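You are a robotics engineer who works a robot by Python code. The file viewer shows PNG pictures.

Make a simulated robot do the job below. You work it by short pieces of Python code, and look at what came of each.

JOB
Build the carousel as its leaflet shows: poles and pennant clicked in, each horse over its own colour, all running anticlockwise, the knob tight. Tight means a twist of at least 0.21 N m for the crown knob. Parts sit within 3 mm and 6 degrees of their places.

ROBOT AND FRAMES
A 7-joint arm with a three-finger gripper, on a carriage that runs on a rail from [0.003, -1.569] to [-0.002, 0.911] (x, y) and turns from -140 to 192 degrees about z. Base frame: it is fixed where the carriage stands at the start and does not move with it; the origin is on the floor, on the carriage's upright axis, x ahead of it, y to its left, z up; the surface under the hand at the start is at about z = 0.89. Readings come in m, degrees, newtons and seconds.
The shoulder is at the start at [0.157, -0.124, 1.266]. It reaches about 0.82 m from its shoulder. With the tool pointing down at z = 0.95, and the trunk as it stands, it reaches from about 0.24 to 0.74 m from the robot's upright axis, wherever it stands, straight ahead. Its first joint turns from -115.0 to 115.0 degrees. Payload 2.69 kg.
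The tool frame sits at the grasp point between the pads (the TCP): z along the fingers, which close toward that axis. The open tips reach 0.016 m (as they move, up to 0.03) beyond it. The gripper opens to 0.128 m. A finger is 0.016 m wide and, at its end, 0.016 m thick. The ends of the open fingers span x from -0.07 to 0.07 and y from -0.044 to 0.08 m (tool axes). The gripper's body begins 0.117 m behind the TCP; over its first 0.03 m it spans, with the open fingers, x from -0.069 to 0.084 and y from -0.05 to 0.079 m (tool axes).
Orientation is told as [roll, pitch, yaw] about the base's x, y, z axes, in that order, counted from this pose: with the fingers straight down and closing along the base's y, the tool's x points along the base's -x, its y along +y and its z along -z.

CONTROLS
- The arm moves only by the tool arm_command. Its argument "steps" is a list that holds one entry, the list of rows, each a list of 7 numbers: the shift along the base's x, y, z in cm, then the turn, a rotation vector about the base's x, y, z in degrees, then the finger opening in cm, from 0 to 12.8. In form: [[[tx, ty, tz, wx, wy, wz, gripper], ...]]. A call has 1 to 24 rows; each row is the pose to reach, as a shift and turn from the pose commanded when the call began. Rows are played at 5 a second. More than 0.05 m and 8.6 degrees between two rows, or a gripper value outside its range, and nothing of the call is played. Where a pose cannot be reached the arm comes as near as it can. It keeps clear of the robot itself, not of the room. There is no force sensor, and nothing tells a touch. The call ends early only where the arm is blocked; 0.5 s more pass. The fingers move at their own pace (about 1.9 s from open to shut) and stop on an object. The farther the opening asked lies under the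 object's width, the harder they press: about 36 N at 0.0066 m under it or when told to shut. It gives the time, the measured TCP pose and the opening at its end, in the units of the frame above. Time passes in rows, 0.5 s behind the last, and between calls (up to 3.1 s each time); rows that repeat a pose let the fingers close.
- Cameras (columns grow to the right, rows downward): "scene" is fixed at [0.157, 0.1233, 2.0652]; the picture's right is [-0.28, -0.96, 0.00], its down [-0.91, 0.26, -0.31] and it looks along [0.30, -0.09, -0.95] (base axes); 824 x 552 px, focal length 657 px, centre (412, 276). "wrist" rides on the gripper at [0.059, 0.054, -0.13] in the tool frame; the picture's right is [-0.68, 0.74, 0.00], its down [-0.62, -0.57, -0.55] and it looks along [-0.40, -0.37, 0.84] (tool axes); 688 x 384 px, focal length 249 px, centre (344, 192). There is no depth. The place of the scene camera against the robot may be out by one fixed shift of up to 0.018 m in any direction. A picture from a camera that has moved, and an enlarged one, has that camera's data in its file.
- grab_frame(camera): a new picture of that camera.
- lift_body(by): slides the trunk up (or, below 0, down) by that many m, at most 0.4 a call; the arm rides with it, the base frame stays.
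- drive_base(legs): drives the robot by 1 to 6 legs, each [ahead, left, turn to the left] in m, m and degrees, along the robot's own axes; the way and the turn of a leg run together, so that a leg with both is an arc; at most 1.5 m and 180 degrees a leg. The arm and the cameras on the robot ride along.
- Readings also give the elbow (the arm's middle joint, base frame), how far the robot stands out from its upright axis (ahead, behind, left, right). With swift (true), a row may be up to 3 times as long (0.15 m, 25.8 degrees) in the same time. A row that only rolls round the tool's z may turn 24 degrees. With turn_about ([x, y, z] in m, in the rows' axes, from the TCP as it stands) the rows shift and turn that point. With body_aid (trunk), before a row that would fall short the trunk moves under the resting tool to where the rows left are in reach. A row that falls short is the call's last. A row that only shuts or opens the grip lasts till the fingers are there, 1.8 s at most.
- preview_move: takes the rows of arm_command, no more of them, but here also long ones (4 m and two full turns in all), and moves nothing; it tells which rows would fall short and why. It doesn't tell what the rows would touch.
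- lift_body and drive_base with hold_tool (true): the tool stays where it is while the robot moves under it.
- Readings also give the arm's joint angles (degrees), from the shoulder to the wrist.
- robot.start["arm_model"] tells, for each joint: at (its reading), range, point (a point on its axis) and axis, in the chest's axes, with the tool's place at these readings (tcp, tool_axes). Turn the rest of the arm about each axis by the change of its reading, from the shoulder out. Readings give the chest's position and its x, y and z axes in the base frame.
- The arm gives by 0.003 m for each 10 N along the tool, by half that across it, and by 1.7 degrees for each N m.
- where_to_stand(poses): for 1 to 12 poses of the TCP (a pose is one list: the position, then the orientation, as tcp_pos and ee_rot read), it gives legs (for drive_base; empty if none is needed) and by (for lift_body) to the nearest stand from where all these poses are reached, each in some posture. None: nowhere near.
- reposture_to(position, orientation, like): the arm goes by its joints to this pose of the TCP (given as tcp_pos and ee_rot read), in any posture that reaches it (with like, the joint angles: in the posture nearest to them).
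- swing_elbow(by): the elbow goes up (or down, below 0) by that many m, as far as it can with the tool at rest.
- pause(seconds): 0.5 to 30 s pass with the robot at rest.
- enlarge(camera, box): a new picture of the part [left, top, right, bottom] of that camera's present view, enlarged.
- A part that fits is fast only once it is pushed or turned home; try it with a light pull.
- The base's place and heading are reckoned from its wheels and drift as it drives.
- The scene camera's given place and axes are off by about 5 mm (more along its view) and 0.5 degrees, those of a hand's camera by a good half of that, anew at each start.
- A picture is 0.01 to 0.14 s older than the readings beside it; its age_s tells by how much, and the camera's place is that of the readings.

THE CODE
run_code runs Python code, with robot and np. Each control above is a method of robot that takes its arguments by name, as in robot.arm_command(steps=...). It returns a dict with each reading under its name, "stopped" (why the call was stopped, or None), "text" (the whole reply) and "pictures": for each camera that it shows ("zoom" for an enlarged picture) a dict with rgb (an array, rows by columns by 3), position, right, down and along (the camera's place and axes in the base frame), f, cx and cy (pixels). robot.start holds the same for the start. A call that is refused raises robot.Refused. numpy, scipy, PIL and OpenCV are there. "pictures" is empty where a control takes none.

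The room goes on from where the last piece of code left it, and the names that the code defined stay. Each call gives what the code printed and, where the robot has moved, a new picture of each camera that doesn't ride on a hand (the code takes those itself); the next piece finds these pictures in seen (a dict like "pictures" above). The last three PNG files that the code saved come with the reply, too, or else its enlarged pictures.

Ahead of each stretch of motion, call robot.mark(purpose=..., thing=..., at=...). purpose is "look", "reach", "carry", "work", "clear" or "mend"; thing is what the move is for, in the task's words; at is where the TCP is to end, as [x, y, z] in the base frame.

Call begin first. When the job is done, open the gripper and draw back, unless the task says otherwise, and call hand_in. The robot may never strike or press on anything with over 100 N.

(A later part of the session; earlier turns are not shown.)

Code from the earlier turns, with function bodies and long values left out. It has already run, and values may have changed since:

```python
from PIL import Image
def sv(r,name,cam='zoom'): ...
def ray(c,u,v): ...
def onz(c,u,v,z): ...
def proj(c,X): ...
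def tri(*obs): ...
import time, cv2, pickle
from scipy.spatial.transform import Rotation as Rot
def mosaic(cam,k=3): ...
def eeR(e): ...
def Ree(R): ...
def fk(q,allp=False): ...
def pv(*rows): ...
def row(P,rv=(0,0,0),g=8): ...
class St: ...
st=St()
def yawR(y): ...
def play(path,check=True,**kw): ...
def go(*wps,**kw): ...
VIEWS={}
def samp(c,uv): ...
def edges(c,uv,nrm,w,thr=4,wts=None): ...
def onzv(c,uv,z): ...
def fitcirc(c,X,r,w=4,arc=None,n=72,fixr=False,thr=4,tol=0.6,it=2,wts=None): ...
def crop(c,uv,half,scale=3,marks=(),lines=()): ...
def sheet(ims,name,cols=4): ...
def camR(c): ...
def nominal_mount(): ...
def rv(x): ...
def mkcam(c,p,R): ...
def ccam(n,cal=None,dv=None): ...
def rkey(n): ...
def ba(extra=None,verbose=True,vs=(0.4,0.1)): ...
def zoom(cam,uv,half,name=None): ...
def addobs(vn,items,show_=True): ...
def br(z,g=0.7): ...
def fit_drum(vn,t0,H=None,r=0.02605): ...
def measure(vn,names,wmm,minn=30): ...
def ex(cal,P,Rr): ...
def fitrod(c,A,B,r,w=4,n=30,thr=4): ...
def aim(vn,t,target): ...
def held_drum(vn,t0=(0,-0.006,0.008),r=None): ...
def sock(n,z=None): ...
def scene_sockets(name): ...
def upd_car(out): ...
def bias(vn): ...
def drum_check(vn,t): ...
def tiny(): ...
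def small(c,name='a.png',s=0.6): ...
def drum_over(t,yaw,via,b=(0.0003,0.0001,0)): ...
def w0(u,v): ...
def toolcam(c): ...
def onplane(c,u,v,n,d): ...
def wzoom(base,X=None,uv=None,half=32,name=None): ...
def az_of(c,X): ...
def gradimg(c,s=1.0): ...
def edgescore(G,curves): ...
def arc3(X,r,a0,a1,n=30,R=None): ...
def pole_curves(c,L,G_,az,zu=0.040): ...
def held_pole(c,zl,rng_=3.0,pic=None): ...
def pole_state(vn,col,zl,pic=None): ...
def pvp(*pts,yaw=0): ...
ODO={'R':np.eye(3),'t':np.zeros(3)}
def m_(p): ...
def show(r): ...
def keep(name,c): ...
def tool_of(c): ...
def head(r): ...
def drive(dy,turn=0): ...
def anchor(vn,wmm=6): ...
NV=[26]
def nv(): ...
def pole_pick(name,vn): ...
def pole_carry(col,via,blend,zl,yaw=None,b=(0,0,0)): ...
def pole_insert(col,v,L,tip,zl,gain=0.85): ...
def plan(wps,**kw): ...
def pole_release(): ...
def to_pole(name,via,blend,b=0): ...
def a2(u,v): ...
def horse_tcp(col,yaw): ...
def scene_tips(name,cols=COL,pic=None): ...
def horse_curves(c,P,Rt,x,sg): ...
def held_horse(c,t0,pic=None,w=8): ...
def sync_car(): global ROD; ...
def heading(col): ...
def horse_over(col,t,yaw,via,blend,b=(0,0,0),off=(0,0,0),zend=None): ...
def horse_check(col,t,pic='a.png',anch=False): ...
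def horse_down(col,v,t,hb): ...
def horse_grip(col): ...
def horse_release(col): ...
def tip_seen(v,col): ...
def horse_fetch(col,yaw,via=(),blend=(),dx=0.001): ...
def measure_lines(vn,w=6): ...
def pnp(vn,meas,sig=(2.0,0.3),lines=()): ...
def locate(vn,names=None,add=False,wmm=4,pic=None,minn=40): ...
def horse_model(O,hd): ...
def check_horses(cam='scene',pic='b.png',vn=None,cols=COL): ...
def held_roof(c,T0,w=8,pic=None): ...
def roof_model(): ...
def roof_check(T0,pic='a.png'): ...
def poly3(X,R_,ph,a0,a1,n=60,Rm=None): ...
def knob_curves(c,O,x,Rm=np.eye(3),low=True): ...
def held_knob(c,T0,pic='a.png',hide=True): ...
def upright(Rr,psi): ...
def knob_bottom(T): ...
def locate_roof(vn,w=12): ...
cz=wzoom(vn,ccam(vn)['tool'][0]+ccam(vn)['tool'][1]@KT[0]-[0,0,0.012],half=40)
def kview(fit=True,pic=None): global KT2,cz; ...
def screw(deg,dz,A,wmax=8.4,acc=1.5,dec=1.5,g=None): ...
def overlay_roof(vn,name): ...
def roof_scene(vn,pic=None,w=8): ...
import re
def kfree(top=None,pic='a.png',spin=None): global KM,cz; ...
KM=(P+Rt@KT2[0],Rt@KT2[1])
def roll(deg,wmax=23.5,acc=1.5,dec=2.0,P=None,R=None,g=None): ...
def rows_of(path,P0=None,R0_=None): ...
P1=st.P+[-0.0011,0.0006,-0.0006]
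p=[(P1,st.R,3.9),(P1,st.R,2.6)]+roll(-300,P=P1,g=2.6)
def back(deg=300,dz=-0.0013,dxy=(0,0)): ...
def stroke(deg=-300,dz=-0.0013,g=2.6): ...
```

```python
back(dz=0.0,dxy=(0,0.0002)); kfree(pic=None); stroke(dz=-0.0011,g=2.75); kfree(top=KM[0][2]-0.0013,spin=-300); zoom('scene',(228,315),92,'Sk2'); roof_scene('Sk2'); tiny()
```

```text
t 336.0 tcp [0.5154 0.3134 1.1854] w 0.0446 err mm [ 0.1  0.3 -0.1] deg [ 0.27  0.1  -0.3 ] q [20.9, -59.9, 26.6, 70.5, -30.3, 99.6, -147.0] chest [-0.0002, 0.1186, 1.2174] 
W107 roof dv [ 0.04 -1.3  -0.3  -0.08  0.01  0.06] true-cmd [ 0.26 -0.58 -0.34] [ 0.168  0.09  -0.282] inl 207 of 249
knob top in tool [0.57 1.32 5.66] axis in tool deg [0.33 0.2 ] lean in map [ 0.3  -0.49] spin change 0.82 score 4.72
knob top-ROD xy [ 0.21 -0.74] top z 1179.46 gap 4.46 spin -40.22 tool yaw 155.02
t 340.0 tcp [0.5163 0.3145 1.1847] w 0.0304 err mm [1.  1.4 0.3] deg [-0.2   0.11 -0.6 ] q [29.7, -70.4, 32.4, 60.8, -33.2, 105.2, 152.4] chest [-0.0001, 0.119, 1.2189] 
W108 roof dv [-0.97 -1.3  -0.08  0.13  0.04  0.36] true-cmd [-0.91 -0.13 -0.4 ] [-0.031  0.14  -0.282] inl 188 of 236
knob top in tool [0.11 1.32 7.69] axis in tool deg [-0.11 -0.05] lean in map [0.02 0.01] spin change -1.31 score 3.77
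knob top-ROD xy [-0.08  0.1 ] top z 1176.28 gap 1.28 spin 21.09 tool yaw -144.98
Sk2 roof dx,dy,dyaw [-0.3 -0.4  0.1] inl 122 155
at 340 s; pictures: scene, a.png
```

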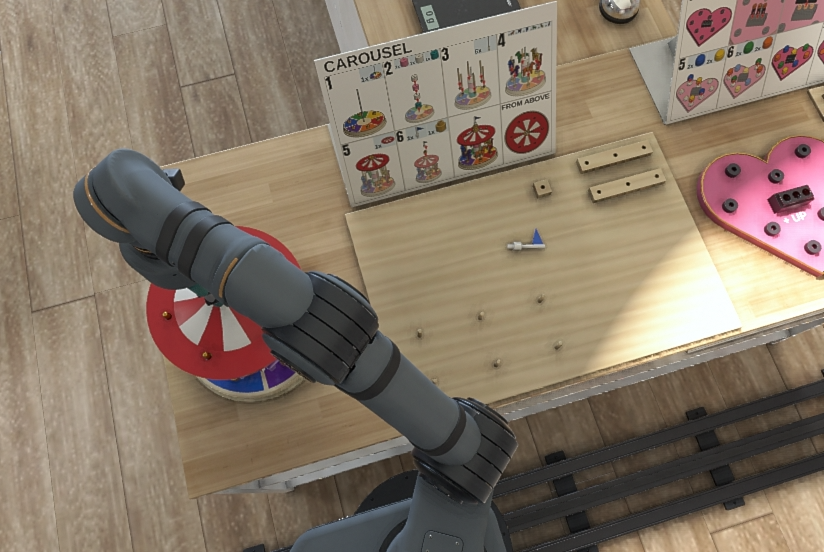

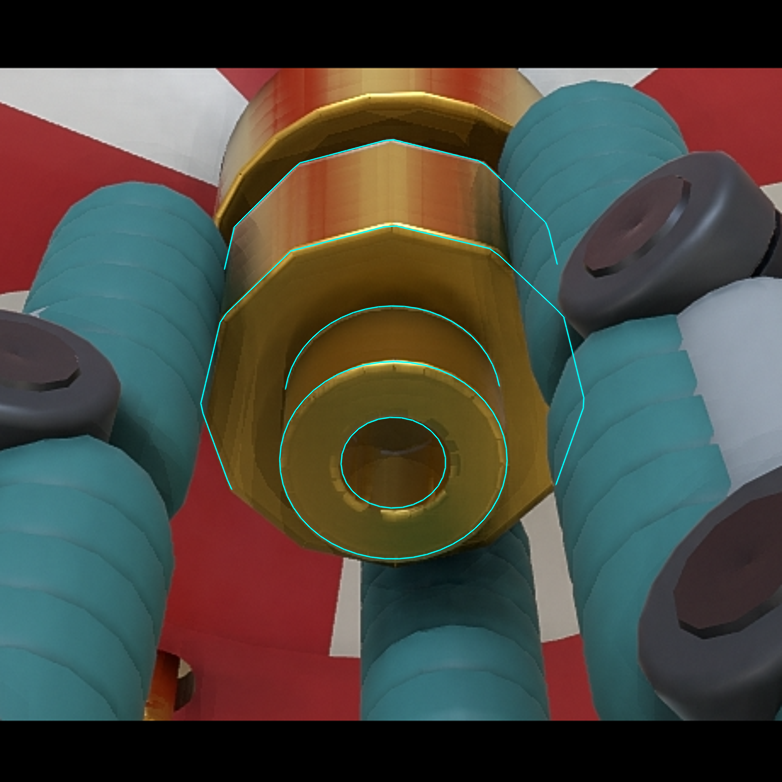

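```python
def fkrow(v):
    c=VIEWS[v]; rd=c['read']; P,R=fk(rd['joint angles']); C=np.array(rd['chest axes']).T; P=np.array(rd['chest position'])+C@P; R=C@R
    Q,t=c.get('odo',(np.eye(3),np.zeros(3))); P=Q@P+t; R=Q@R; Pt,Rt=ccam(v)['tool']; Pc,Rc,_=c['cmd']; Pr=Q@np.array(rd['tcp_pos'])+t; Rr=Q@eeR(rd['ee_rot'])
    f=lambda R:np.round(Rot.from_matrix(R@Rc.T).as_rotvec(degrees=True),2)
    print(v,'fk',np.round((P-Pc)*1000,1),f(R),'read',np.round((Pr-Pc)*1000,1),f(Rr),'true',np.round((Pt-Pc)*1000,1),f(Rt),c.get('age_s'))
for v in ['W22','W23','W24','W25','W33','W34','W35','W38','W39','W40']+['W%d'%i for i in range(94,109)]: fkrow(v)
```

```text
W22 fk [-0.5  1.4  0.7] [ 0.12 -0.03 -0.1 ] read [0.1 1.6 1.4] [ 0.1 -0.  -0.2] true [-0.   0.5  1. ] [ 0.17  0.03 -0.14] 0.11
W23 fk [-0.9  0.9  0.9] [ 0.18  0.08 -0.21] read [1.  0.8 1.7] [ 0.2 -0.  -0.2] true [ 0.3 -0.3  1.2] [ 0.21  0.16 -0.2 ] 0.115
W24 fk [-1.4  1.4  5.8] [ 0.27 -0.08 -0.25] read [-1.3  1.4  7. ] [ 0.3 -0.1 -0.2] true [-0.5 -0.5  6.2] [ 0.28 -0.06 -0.19] 0.119
W25 fk [-0.2  0.6 -0.1] [ 0.13  0.01 -0.16] read [-1.1  1.5 -0.8] [ 0.1 -0.  -0.2] true [-0.1 -0.3 -1.7] [ 0.16  0.1  -0.19] 0.122
W33 fk [ 0.  -1.6  3.6] [ 0.33 -0.23 -0.17] read [ 0.1 -0.3  3.1] [ 0.3  -0.2  -0.13] true [-0.5  1.8  2.1] [ 0.3  -0.15 -0.05] 0.109
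W34 fk [ 0.8 -2.8  7.8] [ 0.37 -0.42 -0.33] read [ 0.5 -1.9  8. ] [ 0.4  -0.4  -0.13] true [-0.5  1.2  7.5] [ 0.37 -0.26 -0.04] 0.132
W35 fk [ 0.1 -1.8  0.7] [ 0.25 -0.25 -0.13] read [ 0.6 -1.7  0.1] [ 0.2  -0.2  -0.13] true [-0.4  1.5 -0.3] [ 0.24 -0.25 -0.02] 0.135
W38 fk [-0.2  0.4  0.5] [ 0.23 -0.14 -0.3 ] read [0.1 0.4 0.9] [ 0.2  -0.1  -0.23] true [-1.  -0.2  0.9] [ 0.29 -0.11 -0.1 ] 0.125
W39 fk [-0.5  0.2  5.6] [ 0.35 -0.31 -0.24] read [-0.1  0.   6.6] [ 0.4  -0.4  -0.23] true [-0.9 -0.8  5.8] [ 0.34 -0.26 -0.06] 0.131
W40 fk [-0.8 -0.7 -1. ] [ 0.26 -0.26 -0.18] read [-0.   0.2 -0.8] [ 0.3  -0.4  -0.23] true [-0.8 -0.5 -1.5] [ 0.34 -0.22 -0.08] 0.134
W94 fk [ 0.2  0.8 -0.5] [ 0.02  0.14 -0.78] read [-0.1  2.  -0.3] [ 0.04  0.13 -0.81] true [ 0.6  0.  -0. ] [-0.08  0.07 -0.7 ] 0.124
W95 fk [0.2 0.8 0.1] [ 0.08  0.16 -0.81] read [ 0.8  1.1 -0. ] [ 0.07  0.22 -0.81] true [0.3 0.  0.6] [-0.09  0.11 -0.72] 0.111
W96 fk [-0.2  1.9 -0.3] [ 0.1   0.15 -0.67] read [0.  1.2 0.5] [ 0.07  0.22 -0.81] true [ 0.3 -0.   0.1] [-0.03  0.08 -0.7 ] 0.114
W97 fk [-0.2  1.4 -0.6] [ 0.02  0.13 -0.75] read [0.  2.2 0.1] [ 0.04  0.13 -0.71] true [0.1 0.2 0.4] [-0.06  0.07 -0.7 ] 0.118
W98 fk [-1.2  2.1  1.1] [ 0.02 -0.02 -0.72] read [-1.3  2.4  1.7] [-0.06 -0.16 -0.71] true [-0.4  0.6  1.3] [-0.18 -0.08 -0.76] 0.12
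W99 fk [1.2 2.1 1.2] [ 0.13  0.06 -0.23] read [1.9 1.3 1.2] [ 0.21  0.06 -0.3 ] true [ 0.3 -0.3  1.5] [0.24 0.15 1.2 ] 0.122
W100 fk [1.2 2.1 1.2] [ 0.13  0.06 -0.23] read [1.9 1.3 1.2] [ 0.21  0.06 -0.3 ] true [ 0.4 -0.3  1.5] [0.23 0.16 1.2 ] 0.122
W101 fk [0.6 0.4 1.7] [ 0.18 -0.27 -0.19] read [-0.6  1.1  1.4] [ 0.15 -0.22 -0.21] true [-1.   0.   1.6] [ 0.16 -0.48  0.81] 0.106
W102 fk [ 0.4 -0.8 -0.1] [-0.25  0.02 -0.69] read [-0.3  0.2  0.6] [-0.21  0.08 -0.81] true [-1.7 -0.5 -0.2] [-0.19 -0.14 -0.63] 0.13
W103 fk [ 0.8  2.4 -1.3] [ 0.14 -0.05 -0.56] read [ 0.4 -0.   1.2] [ 0.18 -0.08 -0.7 ] true [ 0.4 -0.7  0.4] [ 0.03 -0.1  -0.63] 0.13
W104 fk [ 0.7  1.1 -0.7] [ 0.25 -0.16 -0.55] read [ 0.3  1.  -1.1] [ 0.34 -0.13 -0.5 ] true [-0.3  0.5 -1.4] [ 0.1  -0.23 -0.43] 0.115
W105 fk [-0.2  1.4  0. ] [ 0.09  0.15 -0.45] read [-0.   0.7  0.2] [ 0.04  0.09 -0.5 ] true [0.5 0.1 0. ] [-0.06  0.01 -0.59] 0.132
W106 fk [ 0.8 -1.  -0.5] [ 0.03 -0.18 -0.55] read [ 0.6  0.3 -0.1] [-0.16 -0.12 -0.4 ] true [-0.6 -0.6 -0.3] [-0.04 -0.38 -0.13] 0.115
W107 fk [ 0.1 -0.6 -1. ] [ 0.31  0.14 -0.32] read [ 0.1  0.3 -0.1] [ 0.27  0.1  -0.3 ] true [ 0.3 -0.6 -0.3] [ 0.17  0.09 -0.28] 0.131
W108 fk [-0.3 -0.2  0.2] [-0.09  0.1  -0.55] read [1.  1.4 0.3] [-0.2   0.11 -0.6 ] true [-0.9 -0.1 -0.4] [-0.03  0.14 -0.28] 0.132
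at 340 s; pictures: none, as the robot has not moved
```

```python
r=robot.pause(seconds=0.5); st.last=r; show(r); v=kfree(pic=None); fkrow(v); tiny()
```

```text
t 340.5 tcp [0.5163 0.3145 1.1847] w 0.0304 err mm [1.  1.4 0.3] deg [-0.2   0.11 -0.6 ] q [29.7, -70.4, 32.4, 60.8, -33.2, 105.2, 152.4] chest [-0.0002, 0.1191, 1.2189] 
W109 roof dv [-0.99 -1.3  -0.07  0.12  0.02  0.13] true-cmd [-0.93 -0.12 -0.38] [-0.036  0.12  -0.511] inl 188 of 233
knob top in tool [0.09 1.32 7.73] axis in tool deg [-0.12 -0.03] lean in map [ 0.   -0.01] spin change 0.09 score 3.7
knob top-ROD xy [-0.12  0.1 ] top z 1176.26 gap 1.26 spin 21.0 tool yaw -145.21
W109 fk [-0.4 -0.1  0.2] [-0.1   0.09 -0.55] read [1.  1.4 0.3] [-0.2   0.11 -0.6 ] true [-0.9 -0.1 -0.4] [-0.04  0.12 -0.51] 0.11
at 341 s; pictures: scene
```

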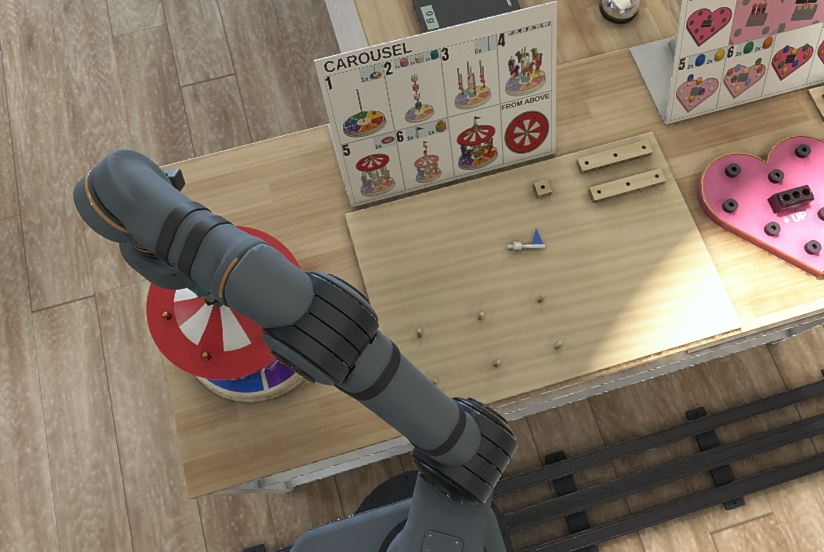

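```python
def part(deg,dz,g,close=False,wmax=20,dec=3.0):
    p=roll(deg,g=g,wmax=wmax,dec=dec); psi=np.cumsum([Rot.from_matrix(b[1]@a[1].T).magnitude() for a,b in zip([(0,st.R)]+p[:-1],p)]); psi/=psi[-1]
    p2=([(st.P,st.R,g)] if close else [])+[(P+[0,0,dz*u],R,g) for (P,R,_),u in zip(p,psi)]
    robot.mark(purpose='work',thing='crown knob',at=[float(x) for x in np.round(p2[-1][0],4)])
    play(p2)
back(dz=0.0,dxy=(0,0.0)); v=kfree(pic=None,top=1.1763); fkrow(v)
part(-150,-0.0005,2.75,close=True); v=kfree(top=1.1758,spin=-150); fkrow(v); zoom('scene',(228,315),92,'Sk2'); roof_scene('Sk2'); tiny()
```

```text
t 344.5 tcp [0.5167 0.314  1.1846] w 0.0436 err mm [1.4 0.9 0.2] deg [ 0.22  0.01 -0.5 ] q [20.0, -58.8, 26.1, 71.3, -30.1, 99.2, -146.9] chest [-0.0002, 0.1216, 1.2171] 
W110 roof dv [ 0.43 -1.67 -0.66 -0.11 -0.05 -1.03] true-cmd [ 0.25 -0.65 -0.36] [ 0.138  0.033 -1.593] inl 206 of 253
knob top in tool [-0.7   0.3   7.31] axis in tool deg [-1.22 -1.14] lean in map [-0.56  1.42] spin change 0.04 score 4.55
knob top-ROD xy [-0.51  0.66] top z 1176.7 gap 1.7 spin 20.96 tool yaw 153.71
W110 fk [0.1 2.4 0. ] [ 0.32  0.15 -0.45] read [1.4 0.9 0.2] [ 0.22  0.01 -0.5 ] true [ 0.3 -0.6 -0.4] [ 0.14  0.03 -1.59] 0.11
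t 347.3 tcp [0.5149 0.3137 1.1837] w 0.0305 err mm [-0.4  0.6 -0.2] deg [-0.22  0.18 -0.8 ] q [22.4, -62.0, 27.8, 68.4, -31.4, 101.3, 3.4] chest [0.0004, 0.1201, 1.2168] 
W111 roof dv [-0.65 -2.49 -0.57  0.09  0.06  0.59] true-cmd [-1.17 -2.36 -0.65] [-0.159  0.268 -0.299] inl 185 of 228
knob top in tool [-1.88  0.54  8.06] axis in tool deg [-1.8  -0.48] lean in map [ 2.1  -0.16] spin change 1.09 score 3.7
knob top-ROD xy [ 0.62 -0.43] top z 1175.15 gap 0.15 spin -130.12 tool yaw 5.0
W111 fk [0.2 1.1 0.4] [-0.19  0.2  -0.84] read [-0.4  0.6 -0.2] [-0.22  0.18 -0.8 ] true [-1.2 -2.4 -0.6] [-0.16  0.27 -0.3 ] 0.122
Sk2 roof dx,dy,dyaw [-0.52 -0.54  0.07] inl 129 169
at 347 s; pictures: scene, a.png
```

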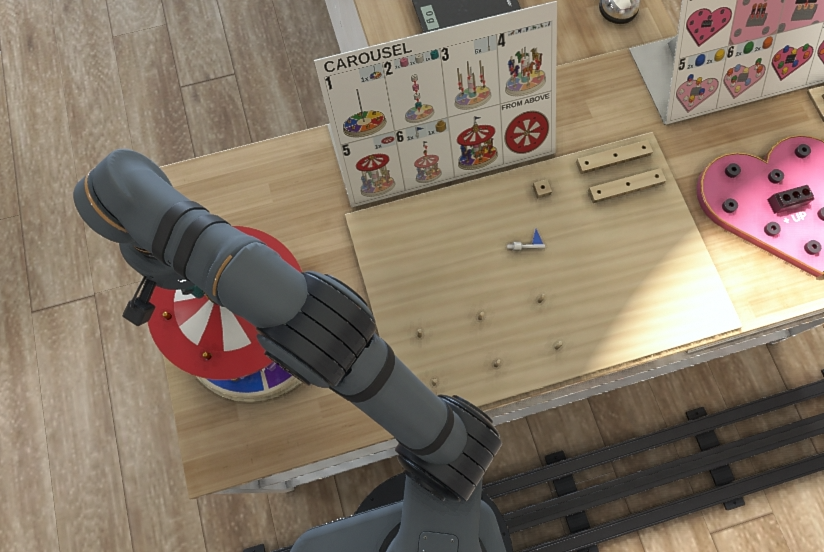

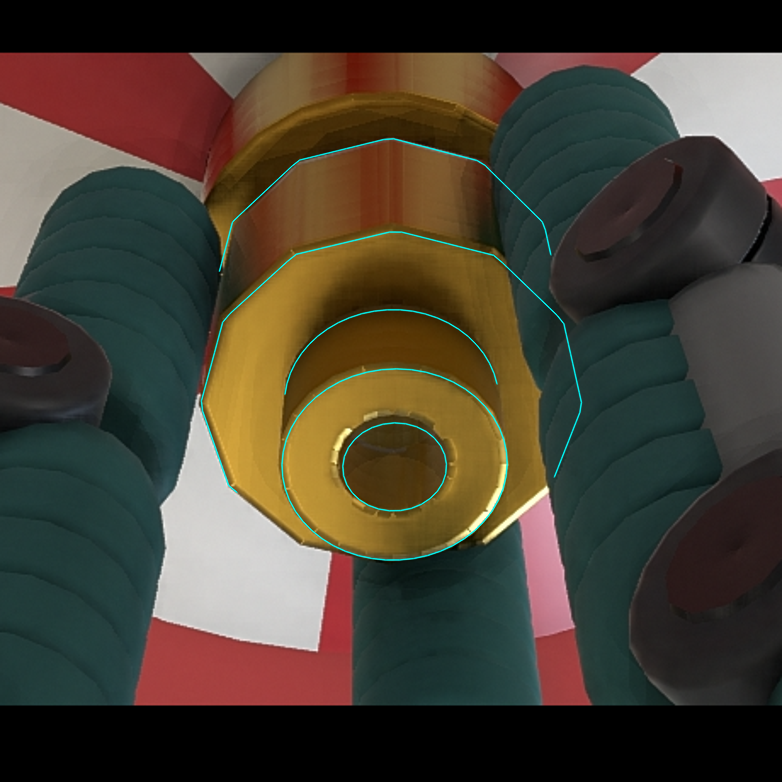

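```python
def yerr():
    r=st.last; e=Rot.from_matrix(ODO['R']@eeR(r['ee_rot'])@st.R.T).as_rotvec(degrees=True)[2]
    P,R=fk(r['joint angles']); R=ODO['R']@np.array(r['chest axes']).T@R; return round(e,2),round(Rot.from_matrix(R@st.R.T).as_rotvec(degrees=True)[2],2)
def slip(): 
    Rt=ccam('W%d'%NV[0])['tool'][1]; return round((np.degrees(np.arctan2(KM[1][1,0],KM[1][0,0]))-Ree(Rt)[2])%30,2)
part(-48,-0.0002,2.75); print(yerr()); v=kfree(top=1.1754,spin=-48); fkrow(v); print('spin in tool',slip()); zoom('scene',(228,315),92,'Sk2'); roof_scene('Sk2'); tiny()
```

```text
t 348.6 tcp [0.5154 0.3144 1.1835] w 0.0305 err mm [ 0.1  1.3 -0.2] deg [-0.28 -0.01 -0.9 ] q [26.1, -66.5, 30.1, 65.3, -32.0, 102.3, 51.7] chest [0.0006, 0.1205, 1.2202] 
(np.float64(-0.9), np.float64(-0.79))
W112 roof dv [-1.61 -2.41 -0.78  0.11 -0.02  0.56] true-cmd [-2.01 -1.29 -0.56] [-0.096  0.03  -0.292] inl 201 of 252
knob top in tool [-1.05  1.25  6.74] axis in tool deg [-0.26 -0.04] lean in map [ 0.2  -0.11] spin change 0.92 score 3.79
knob top-ROD xy [-0.39  0.14] top z 1176.36 gap 1.36 spin -179.06 tool yaw -42.99
W112 fk [0.4 2.  0.4] [-0.26  0.06 -0.79] read [ 0.1  1.3 -0.2] [-0.28 -0.01 -0.9 ] true [-2.  -1.3 -0.6] [-0.1   0.03 -0.29] 0.117
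spin in tool 13.93
Sk2 roof dx,dy,dyaw [-0.25 -0.36  0.17] inl 131 165
at 349 s; pictures: scene, a.png
```

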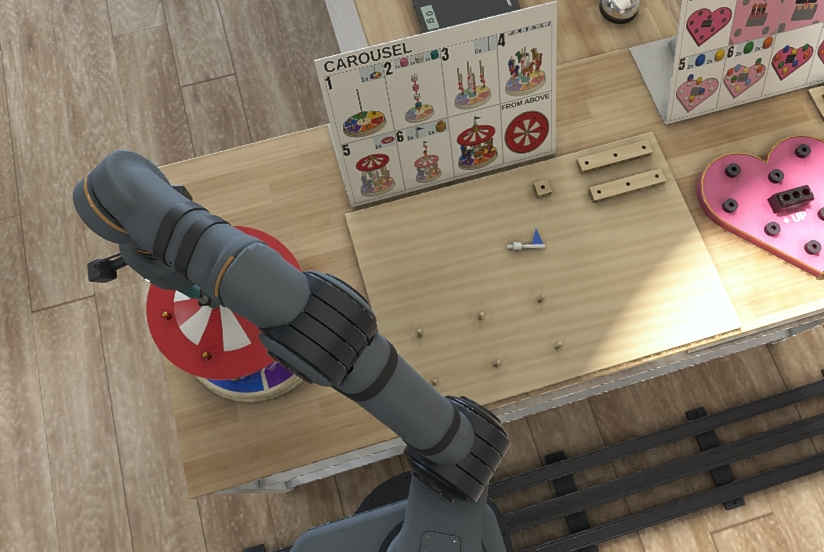

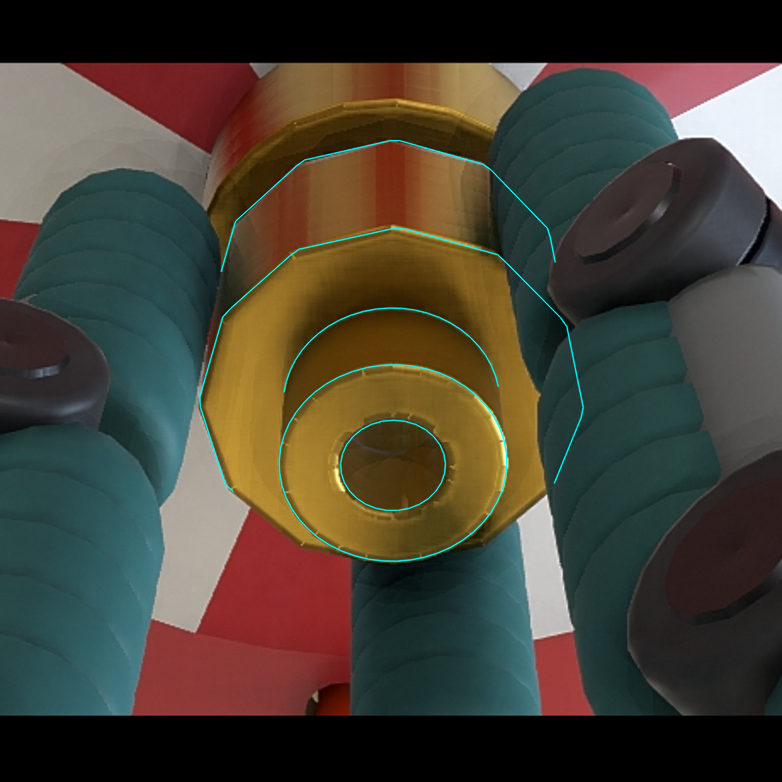

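```python
def step(deg,g=2.75,close=False,dz=None,pic='a.png',wmax=20,pause=False):
    part(deg,deg/360*0.0013 if dz is None else dz,g,close=close,wmax=wmax)
    if pause: st.last=robot.pause(seconds=0.5)
    print(yerr()); v=kfree(top=1.1754,spin=deg,pic=pic); fkrow(v); print('spin in tool',slip()); zoom('scene',(228,315),92,'Sk2'); roof_scene('Sk2'); tiny()
step(-51)
```

```text
t 349.9 tcp [0.5157 0.3135 1.1829] w 0.0305 err mm [ 0.4  0.4 -0.6] deg [ 0.11  0.19 -0.6 ] q [27.1, -67.3, 30.4, 64.7, -31.7, 102.3, 102.2] chest [0.0009, 0.1209, 1.2203] 
(np.float64(-0.6), np.float64(-0.51))
W113 roof dv [-1.53 -0.64 -0.04  0.1  -0.21  0.61] true-cmd [-1.6  -0.14 -0.42] [ 0.235 -0.088  0.009] inl 199 of 239
knob top in tool [-0.61  1.48  6.15] axis in tool deg [0.46 0.11] lean in map [0.05 0.21] spin change -3.44 score 3.82
knob top-ROD xy [-0.15  0.42] top z 1176.91 gap 1.91 spin 133.38 tool yaw -93.69
W113 fk [1.4 1.6 0.9] [ 0.14  0.03 -0.51] read [ 0.4  0.4 -0.6] [ 0.11  0.19 -0.6 ] true [-1.6 -0.1 -0.4] [ 0.23 -0.09  0.01] 0.122
spin in tool 17.07
Sk2 roof dx,dy,dyaw [-0.35 -0.42  0.16] inl 142 176
at 350 s; pictures: scene, a.png
```

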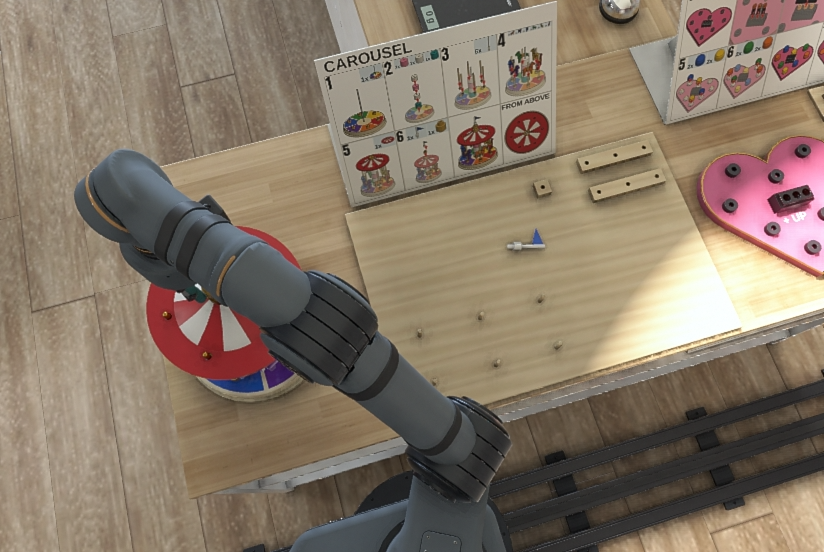

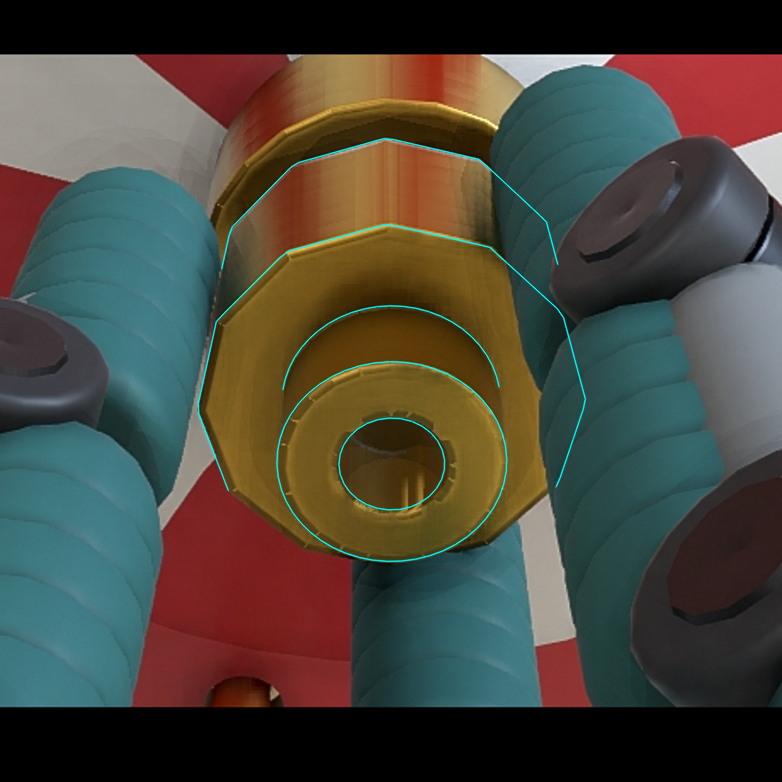

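```python
step(-10,wmax=6,pause=True)
```

```text
t 350.9 tcp [0.5161 0.3134 1.1828] w 0.0305 err mm [ 0.8  0.3 -0.6] deg [ 0.1  -0.02 -0.1 ] q [27.2, -67.4, 30.5, 64.5, -31.8, 102.4, 111.9] chest [0.0003, 0.1207, 1.2194] 
(np.float64(-0.4), np.float64(-0.31))
W114 roof dv [-1.24 -0.89  0.12  0.13 -0.15  0.16] true-cmd [-1.09 -0.15 -0.39] [ 0.248 -0.211 -0.259] inl 197 of 237
knob top in tool [-0.56  1.2   6.15] axis in tool deg [0.43 0.2 ] lean in map [0.08 0.12] spin change -3.55 score 4.01
knob top-ROD xy [-0.05  0.3 ] top z 1176.9 gap 1.9 spin 126.93 tool yaw -103.96
W114 fk [ 0.8  1.5 -0.4] [ 0.06 -0.03 -0.31] read [ 0.8  0.3 -0.6] [ 0.07 -0.12 -0.4 ] true [-1.1 -0.1 -0.4] [ 0.25 -0.21 -0.26] 0.122
spin in tool 20.89
Sk2 roof dx,dy,dyaw [-0.38 -0.43  0.1 ] inl 136 169
at 351 s; pictures: scene, a.png
```

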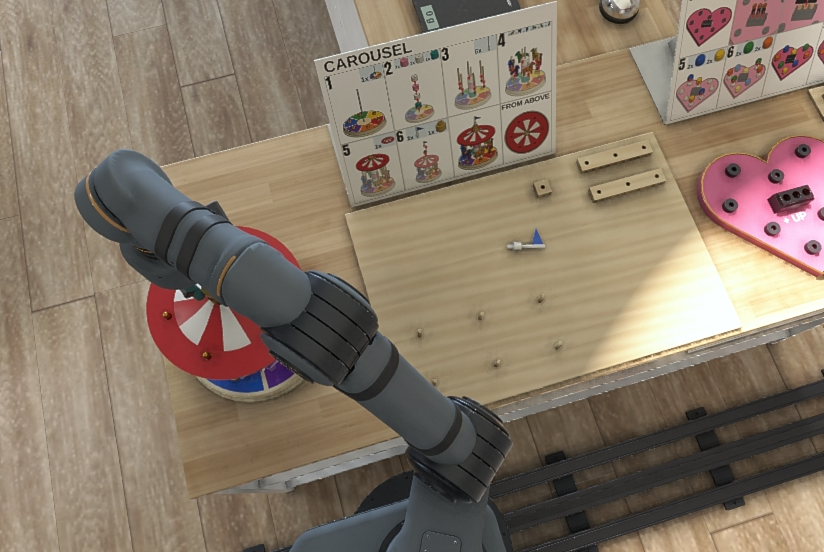

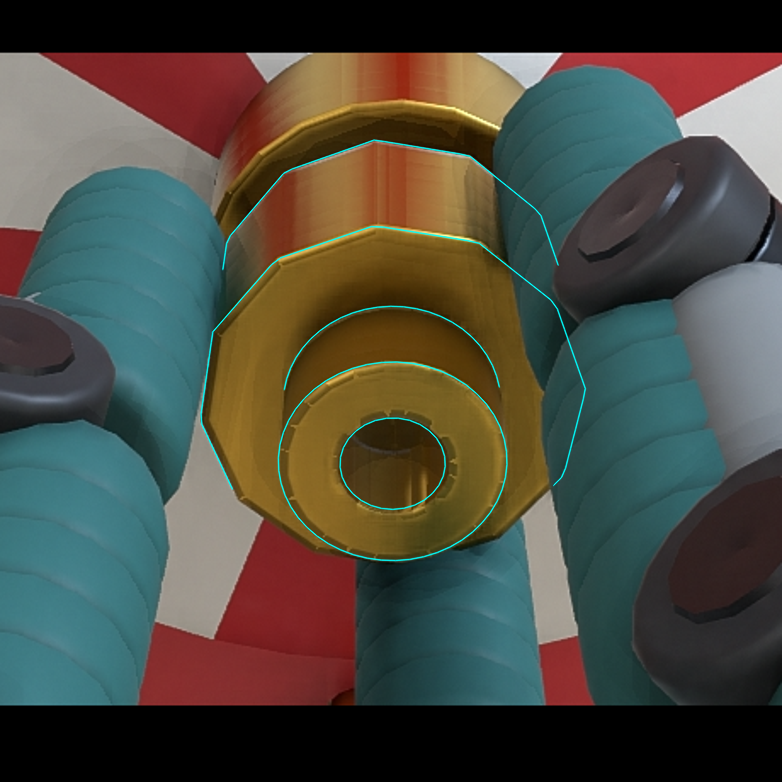

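```python
part(-8,0,2.45,close=True,wmax=4); print('at end',yerr()); v=kfree(top=1.1760,spin=-6,pic=None); fkrow(v); print('spin in tool',slip())
st.last=robot.pause(seconds=0.5); print('after pause',yerr()); v=kfree(top=1.1760,pic='a.png'); fkrow(v); print('spin in tool',slip()); zoom('scene',(228,315),92,'Sk2'); roof_scene('Sk2'); tiny()
```

```text
t 353.2 tcp [0.5162 0.3132 1.1828] w 0.0305 err mm [ 0.9  0.1 -0.6] deg [ 0.06 -0.13  0.  ] q [28.1, -68.5, 31.0, 62.9, -32.5, 103.7, 119.2] chest [0.0013, 0.1201, 1.2173] 
at end (np.float64(0.0), np.float64(0.05))
W115 roof dv [-1.27 -0.43  0.34  0.1  -0.18  0.38] true-cmd [-1.04 -0.13 -0.44] [ 0.234 -0.295  0.362] inl 206 of 247
knob top in tool [-0.68  0.89  6.72] axis in tool deg [0.36 0.1 ] lean in map [-0.07  0.06] spin change 0.76 score 4.08
knob top-ROD xy [-0.43  0.19] top z 1176.28 gap 1.28 spin 120.18 tool yaw -111.34
W115 fk [2.2 0.8 0.8] [ 0.13 -0.18  0.05] read [ 0.9  0.1 -0.6] [ 0.06 -0.13  0.  ] true [-1.  -0.1 -0.4] [ 0.23 -0.29  0.36] 0.13
spin in tool 21.51
after pause (np.float64(-0.3), np.float64(-0.26))
W116 roof dv [-1.19 -0.46  0.64  0.01 -0.2   0.19] true-cmd [-1.06 -0.13 -0.44] [ 0.204 -0.327 -0.058] inl 204 of 254
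knob top in tool [-0.53  1.01  6.42] axis in tool deg [0.43 0.16] lean in map [-0.02  0.14] spin change 0.6 score 4.08
knob top-ROD xy [-0.28  0.28] top z 1176.59 gap 1.59 spin 119.58 tool yaw -111.76
W116 fk [1.3 0.7 0. ] [ 0.08  0.03 -0.26] read [ 0.9  0.1 -0.6] [ 0.19 -0.07 -0.3 ] true [-1.1 -0.1 -0.4] [ 0.2  -0.33 -0.06] 0.108
spin in tool 21.33
Sk2 roof dx,dy,dyaw [-0.39 -0.43  0.12] inl 139 170
at 354 s; pictures: scene, a.png
```

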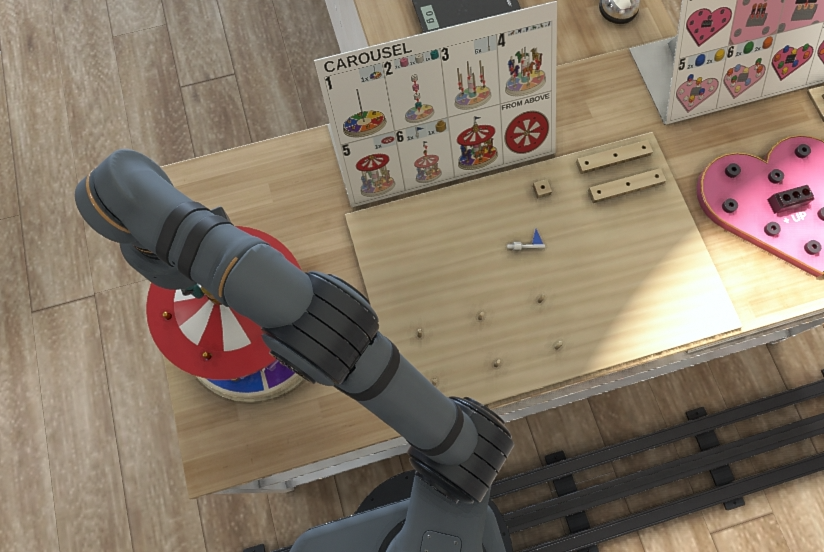

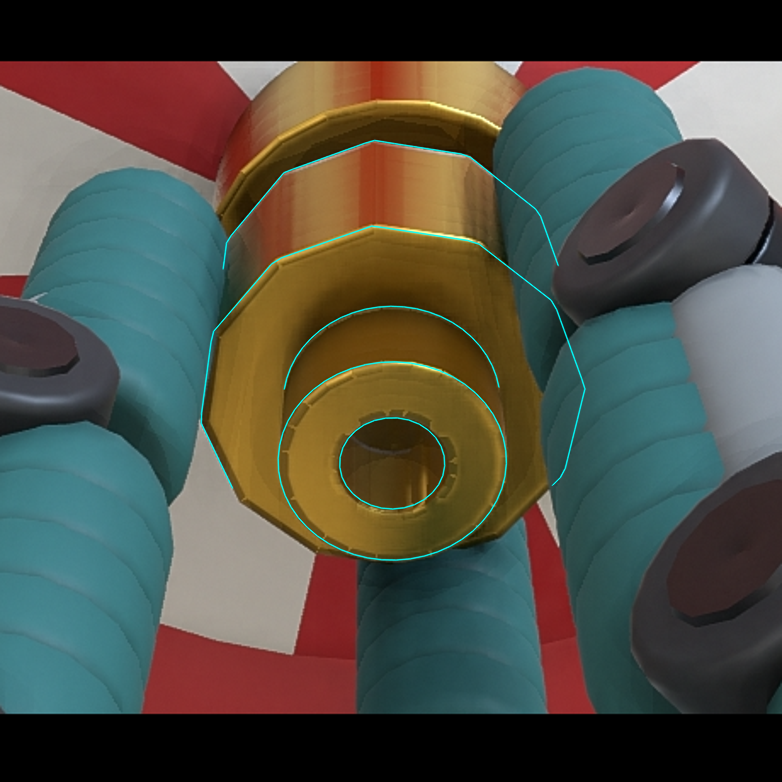

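```python
part(-12,0,2.45,wmax=4); print('at end',yerr())
st.last=robot.pause(seconds=0.5); print('after pause',yerr()); v=kfree(top=1.1760,spin=-10,pic='a.png'); fkrow(v); print('spin in tool',slip()); zoom('scene',(228,315),92,'Sk2'); roof_scene('Sk2'); tiny()
```

```text
t 355.1 tcp [0.5164 0.3143 1.1831] w 0.0301 err mm [ 1.1  1.2 -0.3] deg [-0.03 -0.22  0.4 ] q [28.3, -68.8, 31.3, 62.7, -32.7, 103.8, 130.9] chest [0.0011, 0.1197, 1.2176] 
at end (np.float64(0.4), np.float64(0.41))
after pause (np.float64(0.1), np.float64(0.12))
W117 roof dv [-1.   -1.94 -0.28  0.09 -0.23  0.16] true-cmd [-0.61 -0.7  -0.45] [ 0.035 -0.441  0.259] inl 183 of 223
knob top in tool [0.2  0.93 5.45] axis in tool deg [0.32 0.85] lean in map [ 0.45 -0.24] spin change -2.08 score 3.84
knob top-ROD xy [0.31 0.21] top z 1177.55 gap 2.55 spin 111.66 tool yaw -123.44
W117 fk [ 2.  -0.2 -0.1] [-0.07 -0.15  0.12] read [ 1.   1.2 -0.3] [-0.17 -0.25  0.1 ] true [-0.6 -0.7 -0.5] [ 0.04 -0.44  0.26] 0.123
spin in tool 25.1
Sk2 roof dx,dy,dyaw [-0.46 -0.48  0.05] inl 129 167
at 356 s; pictures: scene, a.png
```

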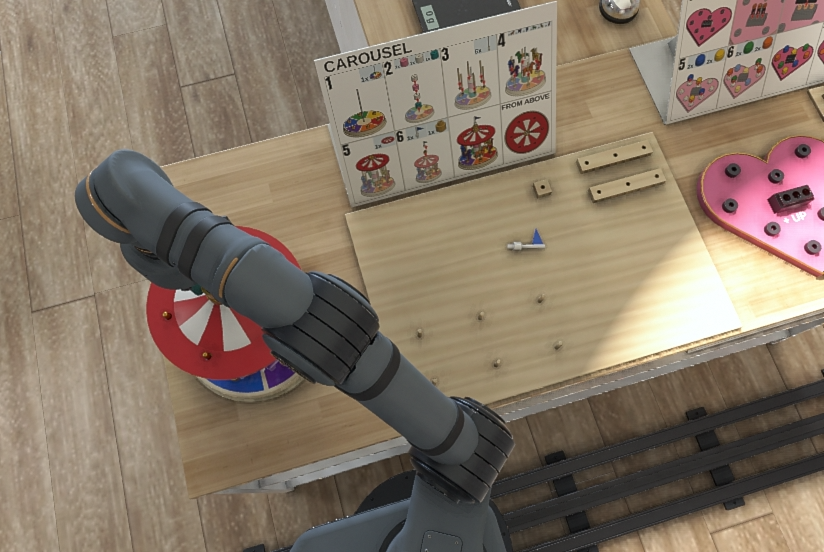

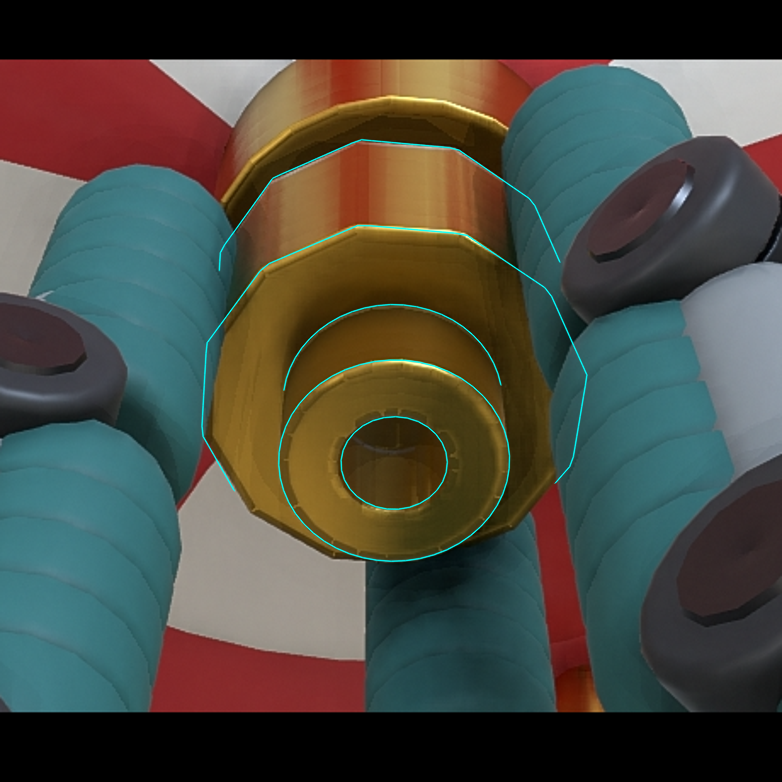

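```python
robot.mark(purpose='clear',thing='crown knob',at=[float(x) for x in np.round(st.P+[0,0,0.08],4)])
play([(st.P,st.R,4.4)]); print(yerr()); v=kfree(top=1.1760,pic='a.png'); fkrow(v); print('spin in tool',slip()); Image.fromarray(cz['rgb']).save('b.png'); tiny()
```

```text
t 356.6 tcp [0.5164 0.3129 1.1826] w 0.0441 err mm [ 1.1 -0.2 -0.8] deg [-0.06 -0.08 -0.5 ] q [28.3, -68.8, 31.3, 62.7, -32.6, 104.0, 131.7] chest [0.001, 0.1196, 1.2176] 
(np.float64(-0.5), np.float64(-0.49))
W118 roof dv [-1.99 -1.26  0.55  0.09 -0.16  0.18] true-cmd [-1.82 -0.57 -0.52] [ 0.114 -0.212 -0.316] inl 198 of 247
knob top in tool [0.63 1.9  5.66] axis in tool deg [0.4  0.29] lean in map [0.25 0.05] spin change -1.2 score 4.75
knob top-ROD xy [0.13 0.16] top z 1177.27 gap 2.27 spin 112.86 tool yaw -124.02
W118 fk [ 0.8  0.3 -0. ] [-0.02  0.07 -0.49] read [ 1.1 -0.2 -0.8] [-0.06 -0.08 -0.5 ] true [-1.8 -0.6 -0.5] [ 0.11 -0.21 -0.32] 0.11
spin in tool 26.87
at 357 s; pictures: scene, a.png, b.png
```

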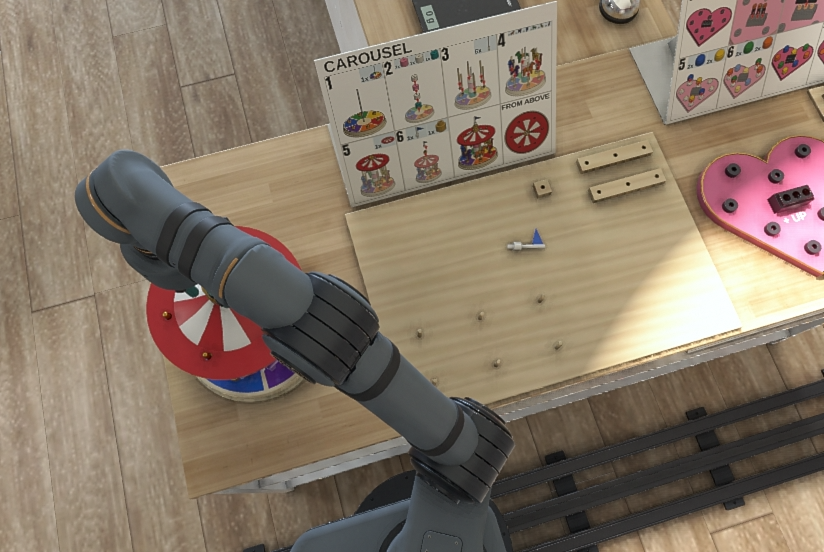

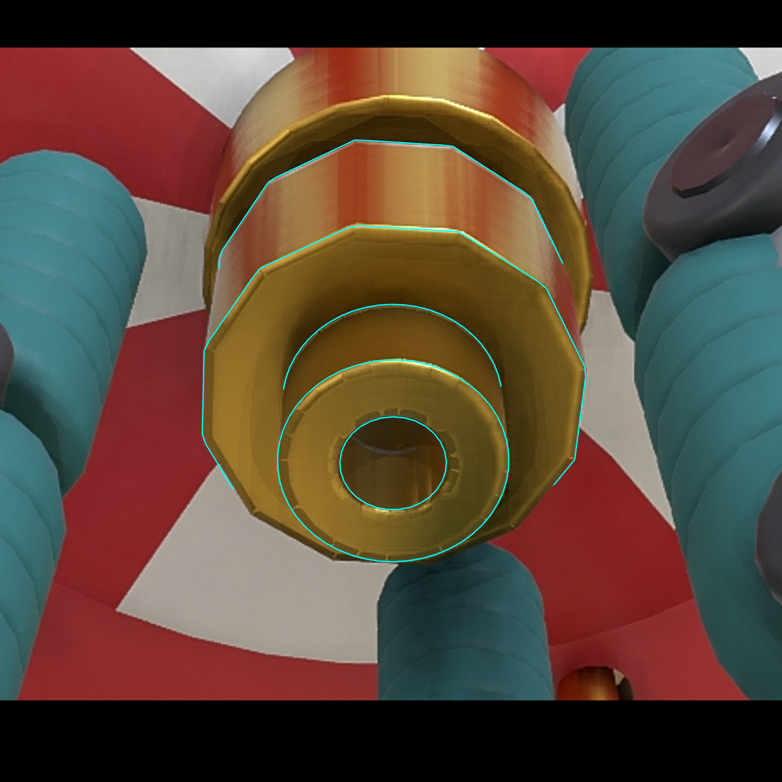

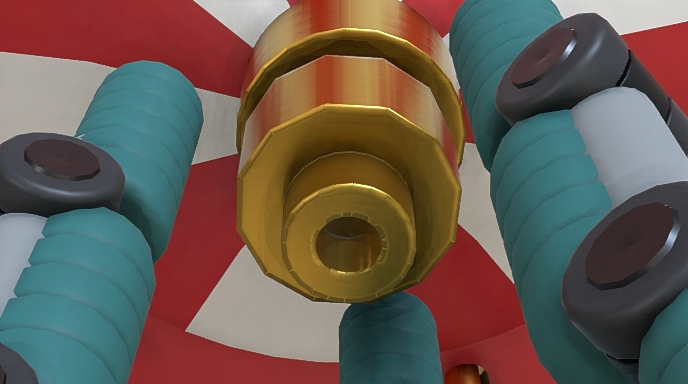

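```python
z=zoom('scene',(527,240),30,'Sp'); Image.fromarray(z['rgb']).save('a.png')
z=zoom('scene',(478,143),36,'Sl1'); Image.fromarray(z['rgb']).save('b.png')
z=zoom('scene',(527,128),36,'Sl2'); Image.fromarray(z['rgb']).save('c.png')
```

```text
at 357 s; pictures: a.png, b.png, c.png
```

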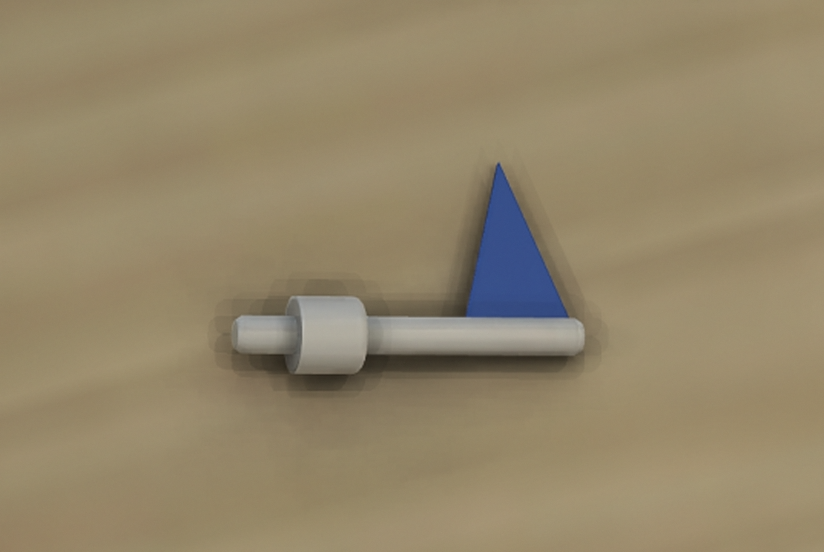

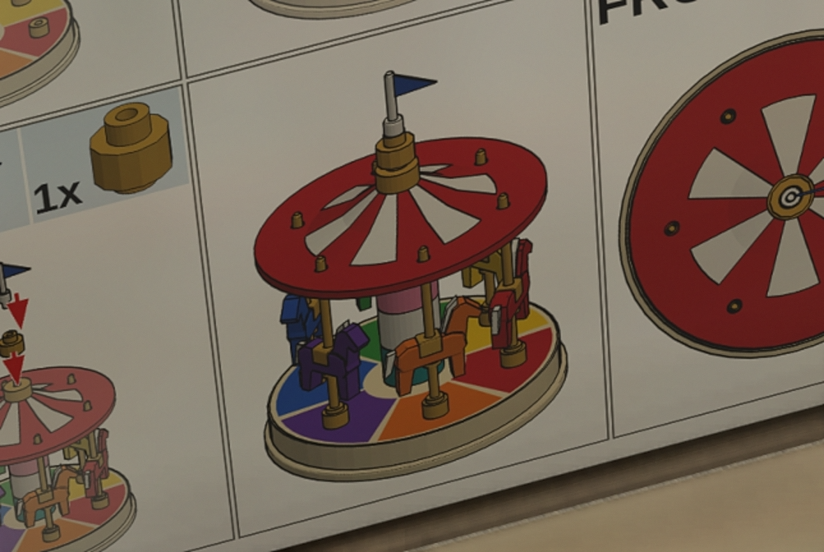

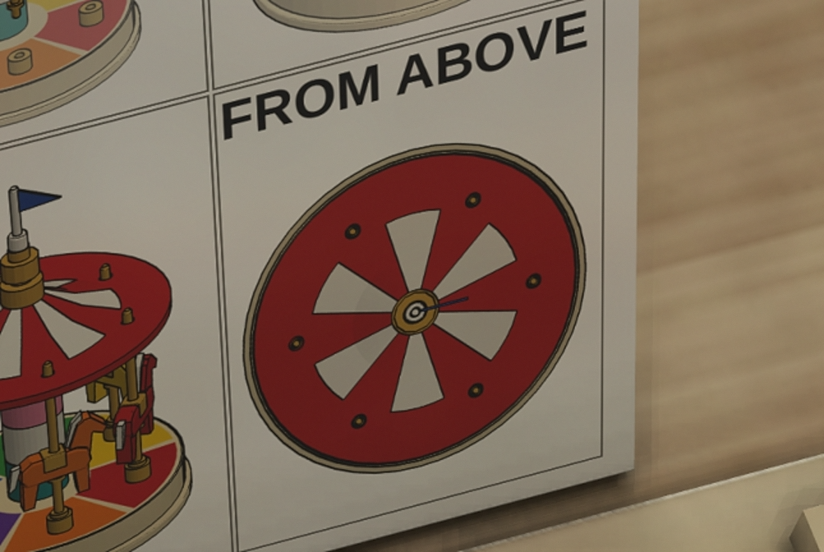

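```python
PA=np.array([0.5379,-0.1781,0.903]); PB=np.array([0.517,-0.2473,0.899]); PM=(PA+PB)/2
cand=[]
for v,c_ in VIEWS.items():
    try: c=ccam(v)
    except Exception: continue
    d=PM-c['position']; z=d@c['along']
    if z<0.05: continue
    u=proj(c,PM); H,W=c['rgb'].shape[:2]
    if 40<u[0]<W-40 and 40<u[1]<H-40: cand.append((c['f']/z/1000,v,np.degrees(np.arctan2(d[1],d[0])),np.degrees(np.arcsin(-d[2]/np.linalg.norm(d)))))
cand.sort(reverse=True); ims=[]
for k,v,az,el in cand[:18]:
    c=ccam(v); h=int(55*k); im=crop(c,proj(c,PM),h,130/h)[:258,:258].copy(); cv2.putText(im,'%s %.1f az%d el%d'%(v,k,az,el),(2,14),0,0.45,(255,255,0)); ims.append(im)
sheet(ims,'a.png',6)
print([(v,VIEWS[v]['read']['grip_width']) for v in VIEWS if re.fullmatch(r'W\d+',v) and 'grip_width' in VIEWS[v]['read'] and VIEWS[v]['read']['grip_width']<0.032])
```

```text
[('W20', 0.0299), ('W21', 0.0068), ('W22', 0.0063), ('W23', 0.0063), ('W24', 0.0063), ('W25', 0.0063), ('W26', 0.0303), ('W27', 0.006), ('W28', 0.0072), ('W29', 0.0072), ('W30', 0.0072), ('W31', 0.0299), ('W32', 0.0067), ('W33', 0.0067), ('W34', 0.0067), ('W35', 0.0067), ('W36', 0.0305), ('W37', 0.0068), ('W38', 0.0063), ('W39', 0.0063), ('W40', 0.0063), ('W41', 0.0297), ('W42', 0.0063), ('W43', 0.0063), ('W44', 0.0063), ('W45', 0.0063), ('W46', 0.029), ('W47', 0.0062), ('W48', 0.0062), ('W49', 0.0062), ('W50', 0.0076), ('W53', 0.0291), ('W54', 0.0291), ('W55', 0.0291), ('W56', 0.0291), ('W59', 0.0291), ('W60', 0.0291), ('W61', 0.0291), ('W62', 0.0291), ('W64', 0.0294), ('W65', 0.0294), ('W66', 0.0294), ('W67', 0.0294), ('W69', 0.0291), ('W70', 0.0291), ('W71', 0.0291), ('W72', 0.0291), ('W74', 0.0291), ('W75', 0.0291), ('W76', 0.0291), ('W77', 0.0291), ('W79', 0.0293), ('W80', 0.0293), ('W81', 0.0293), ('W82', 0.0293), ('W92',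 0.0303), ('W93', 0.0303), ('W94', 0.0303), ('W95', 0.0303), ('W96', 0.0303), ('W97', 0.0303), ('W98', 0.0307), ('W99', 0.0307), ('W100', 0.0307), ('W101', 0.0307), ('W104', 0.0303), ('W106', 0.0299), ('W108', 0.0304), ('W109', 0.0304), ('W111', 0.0305), ('W112', 0.0305), ('W113', 0.0305), ('W114', 0.0305), ('W115', 0.0305), ('W116', 0.0305), ('W117', 0.0301)]
at 357 s; pictures: a.png
```

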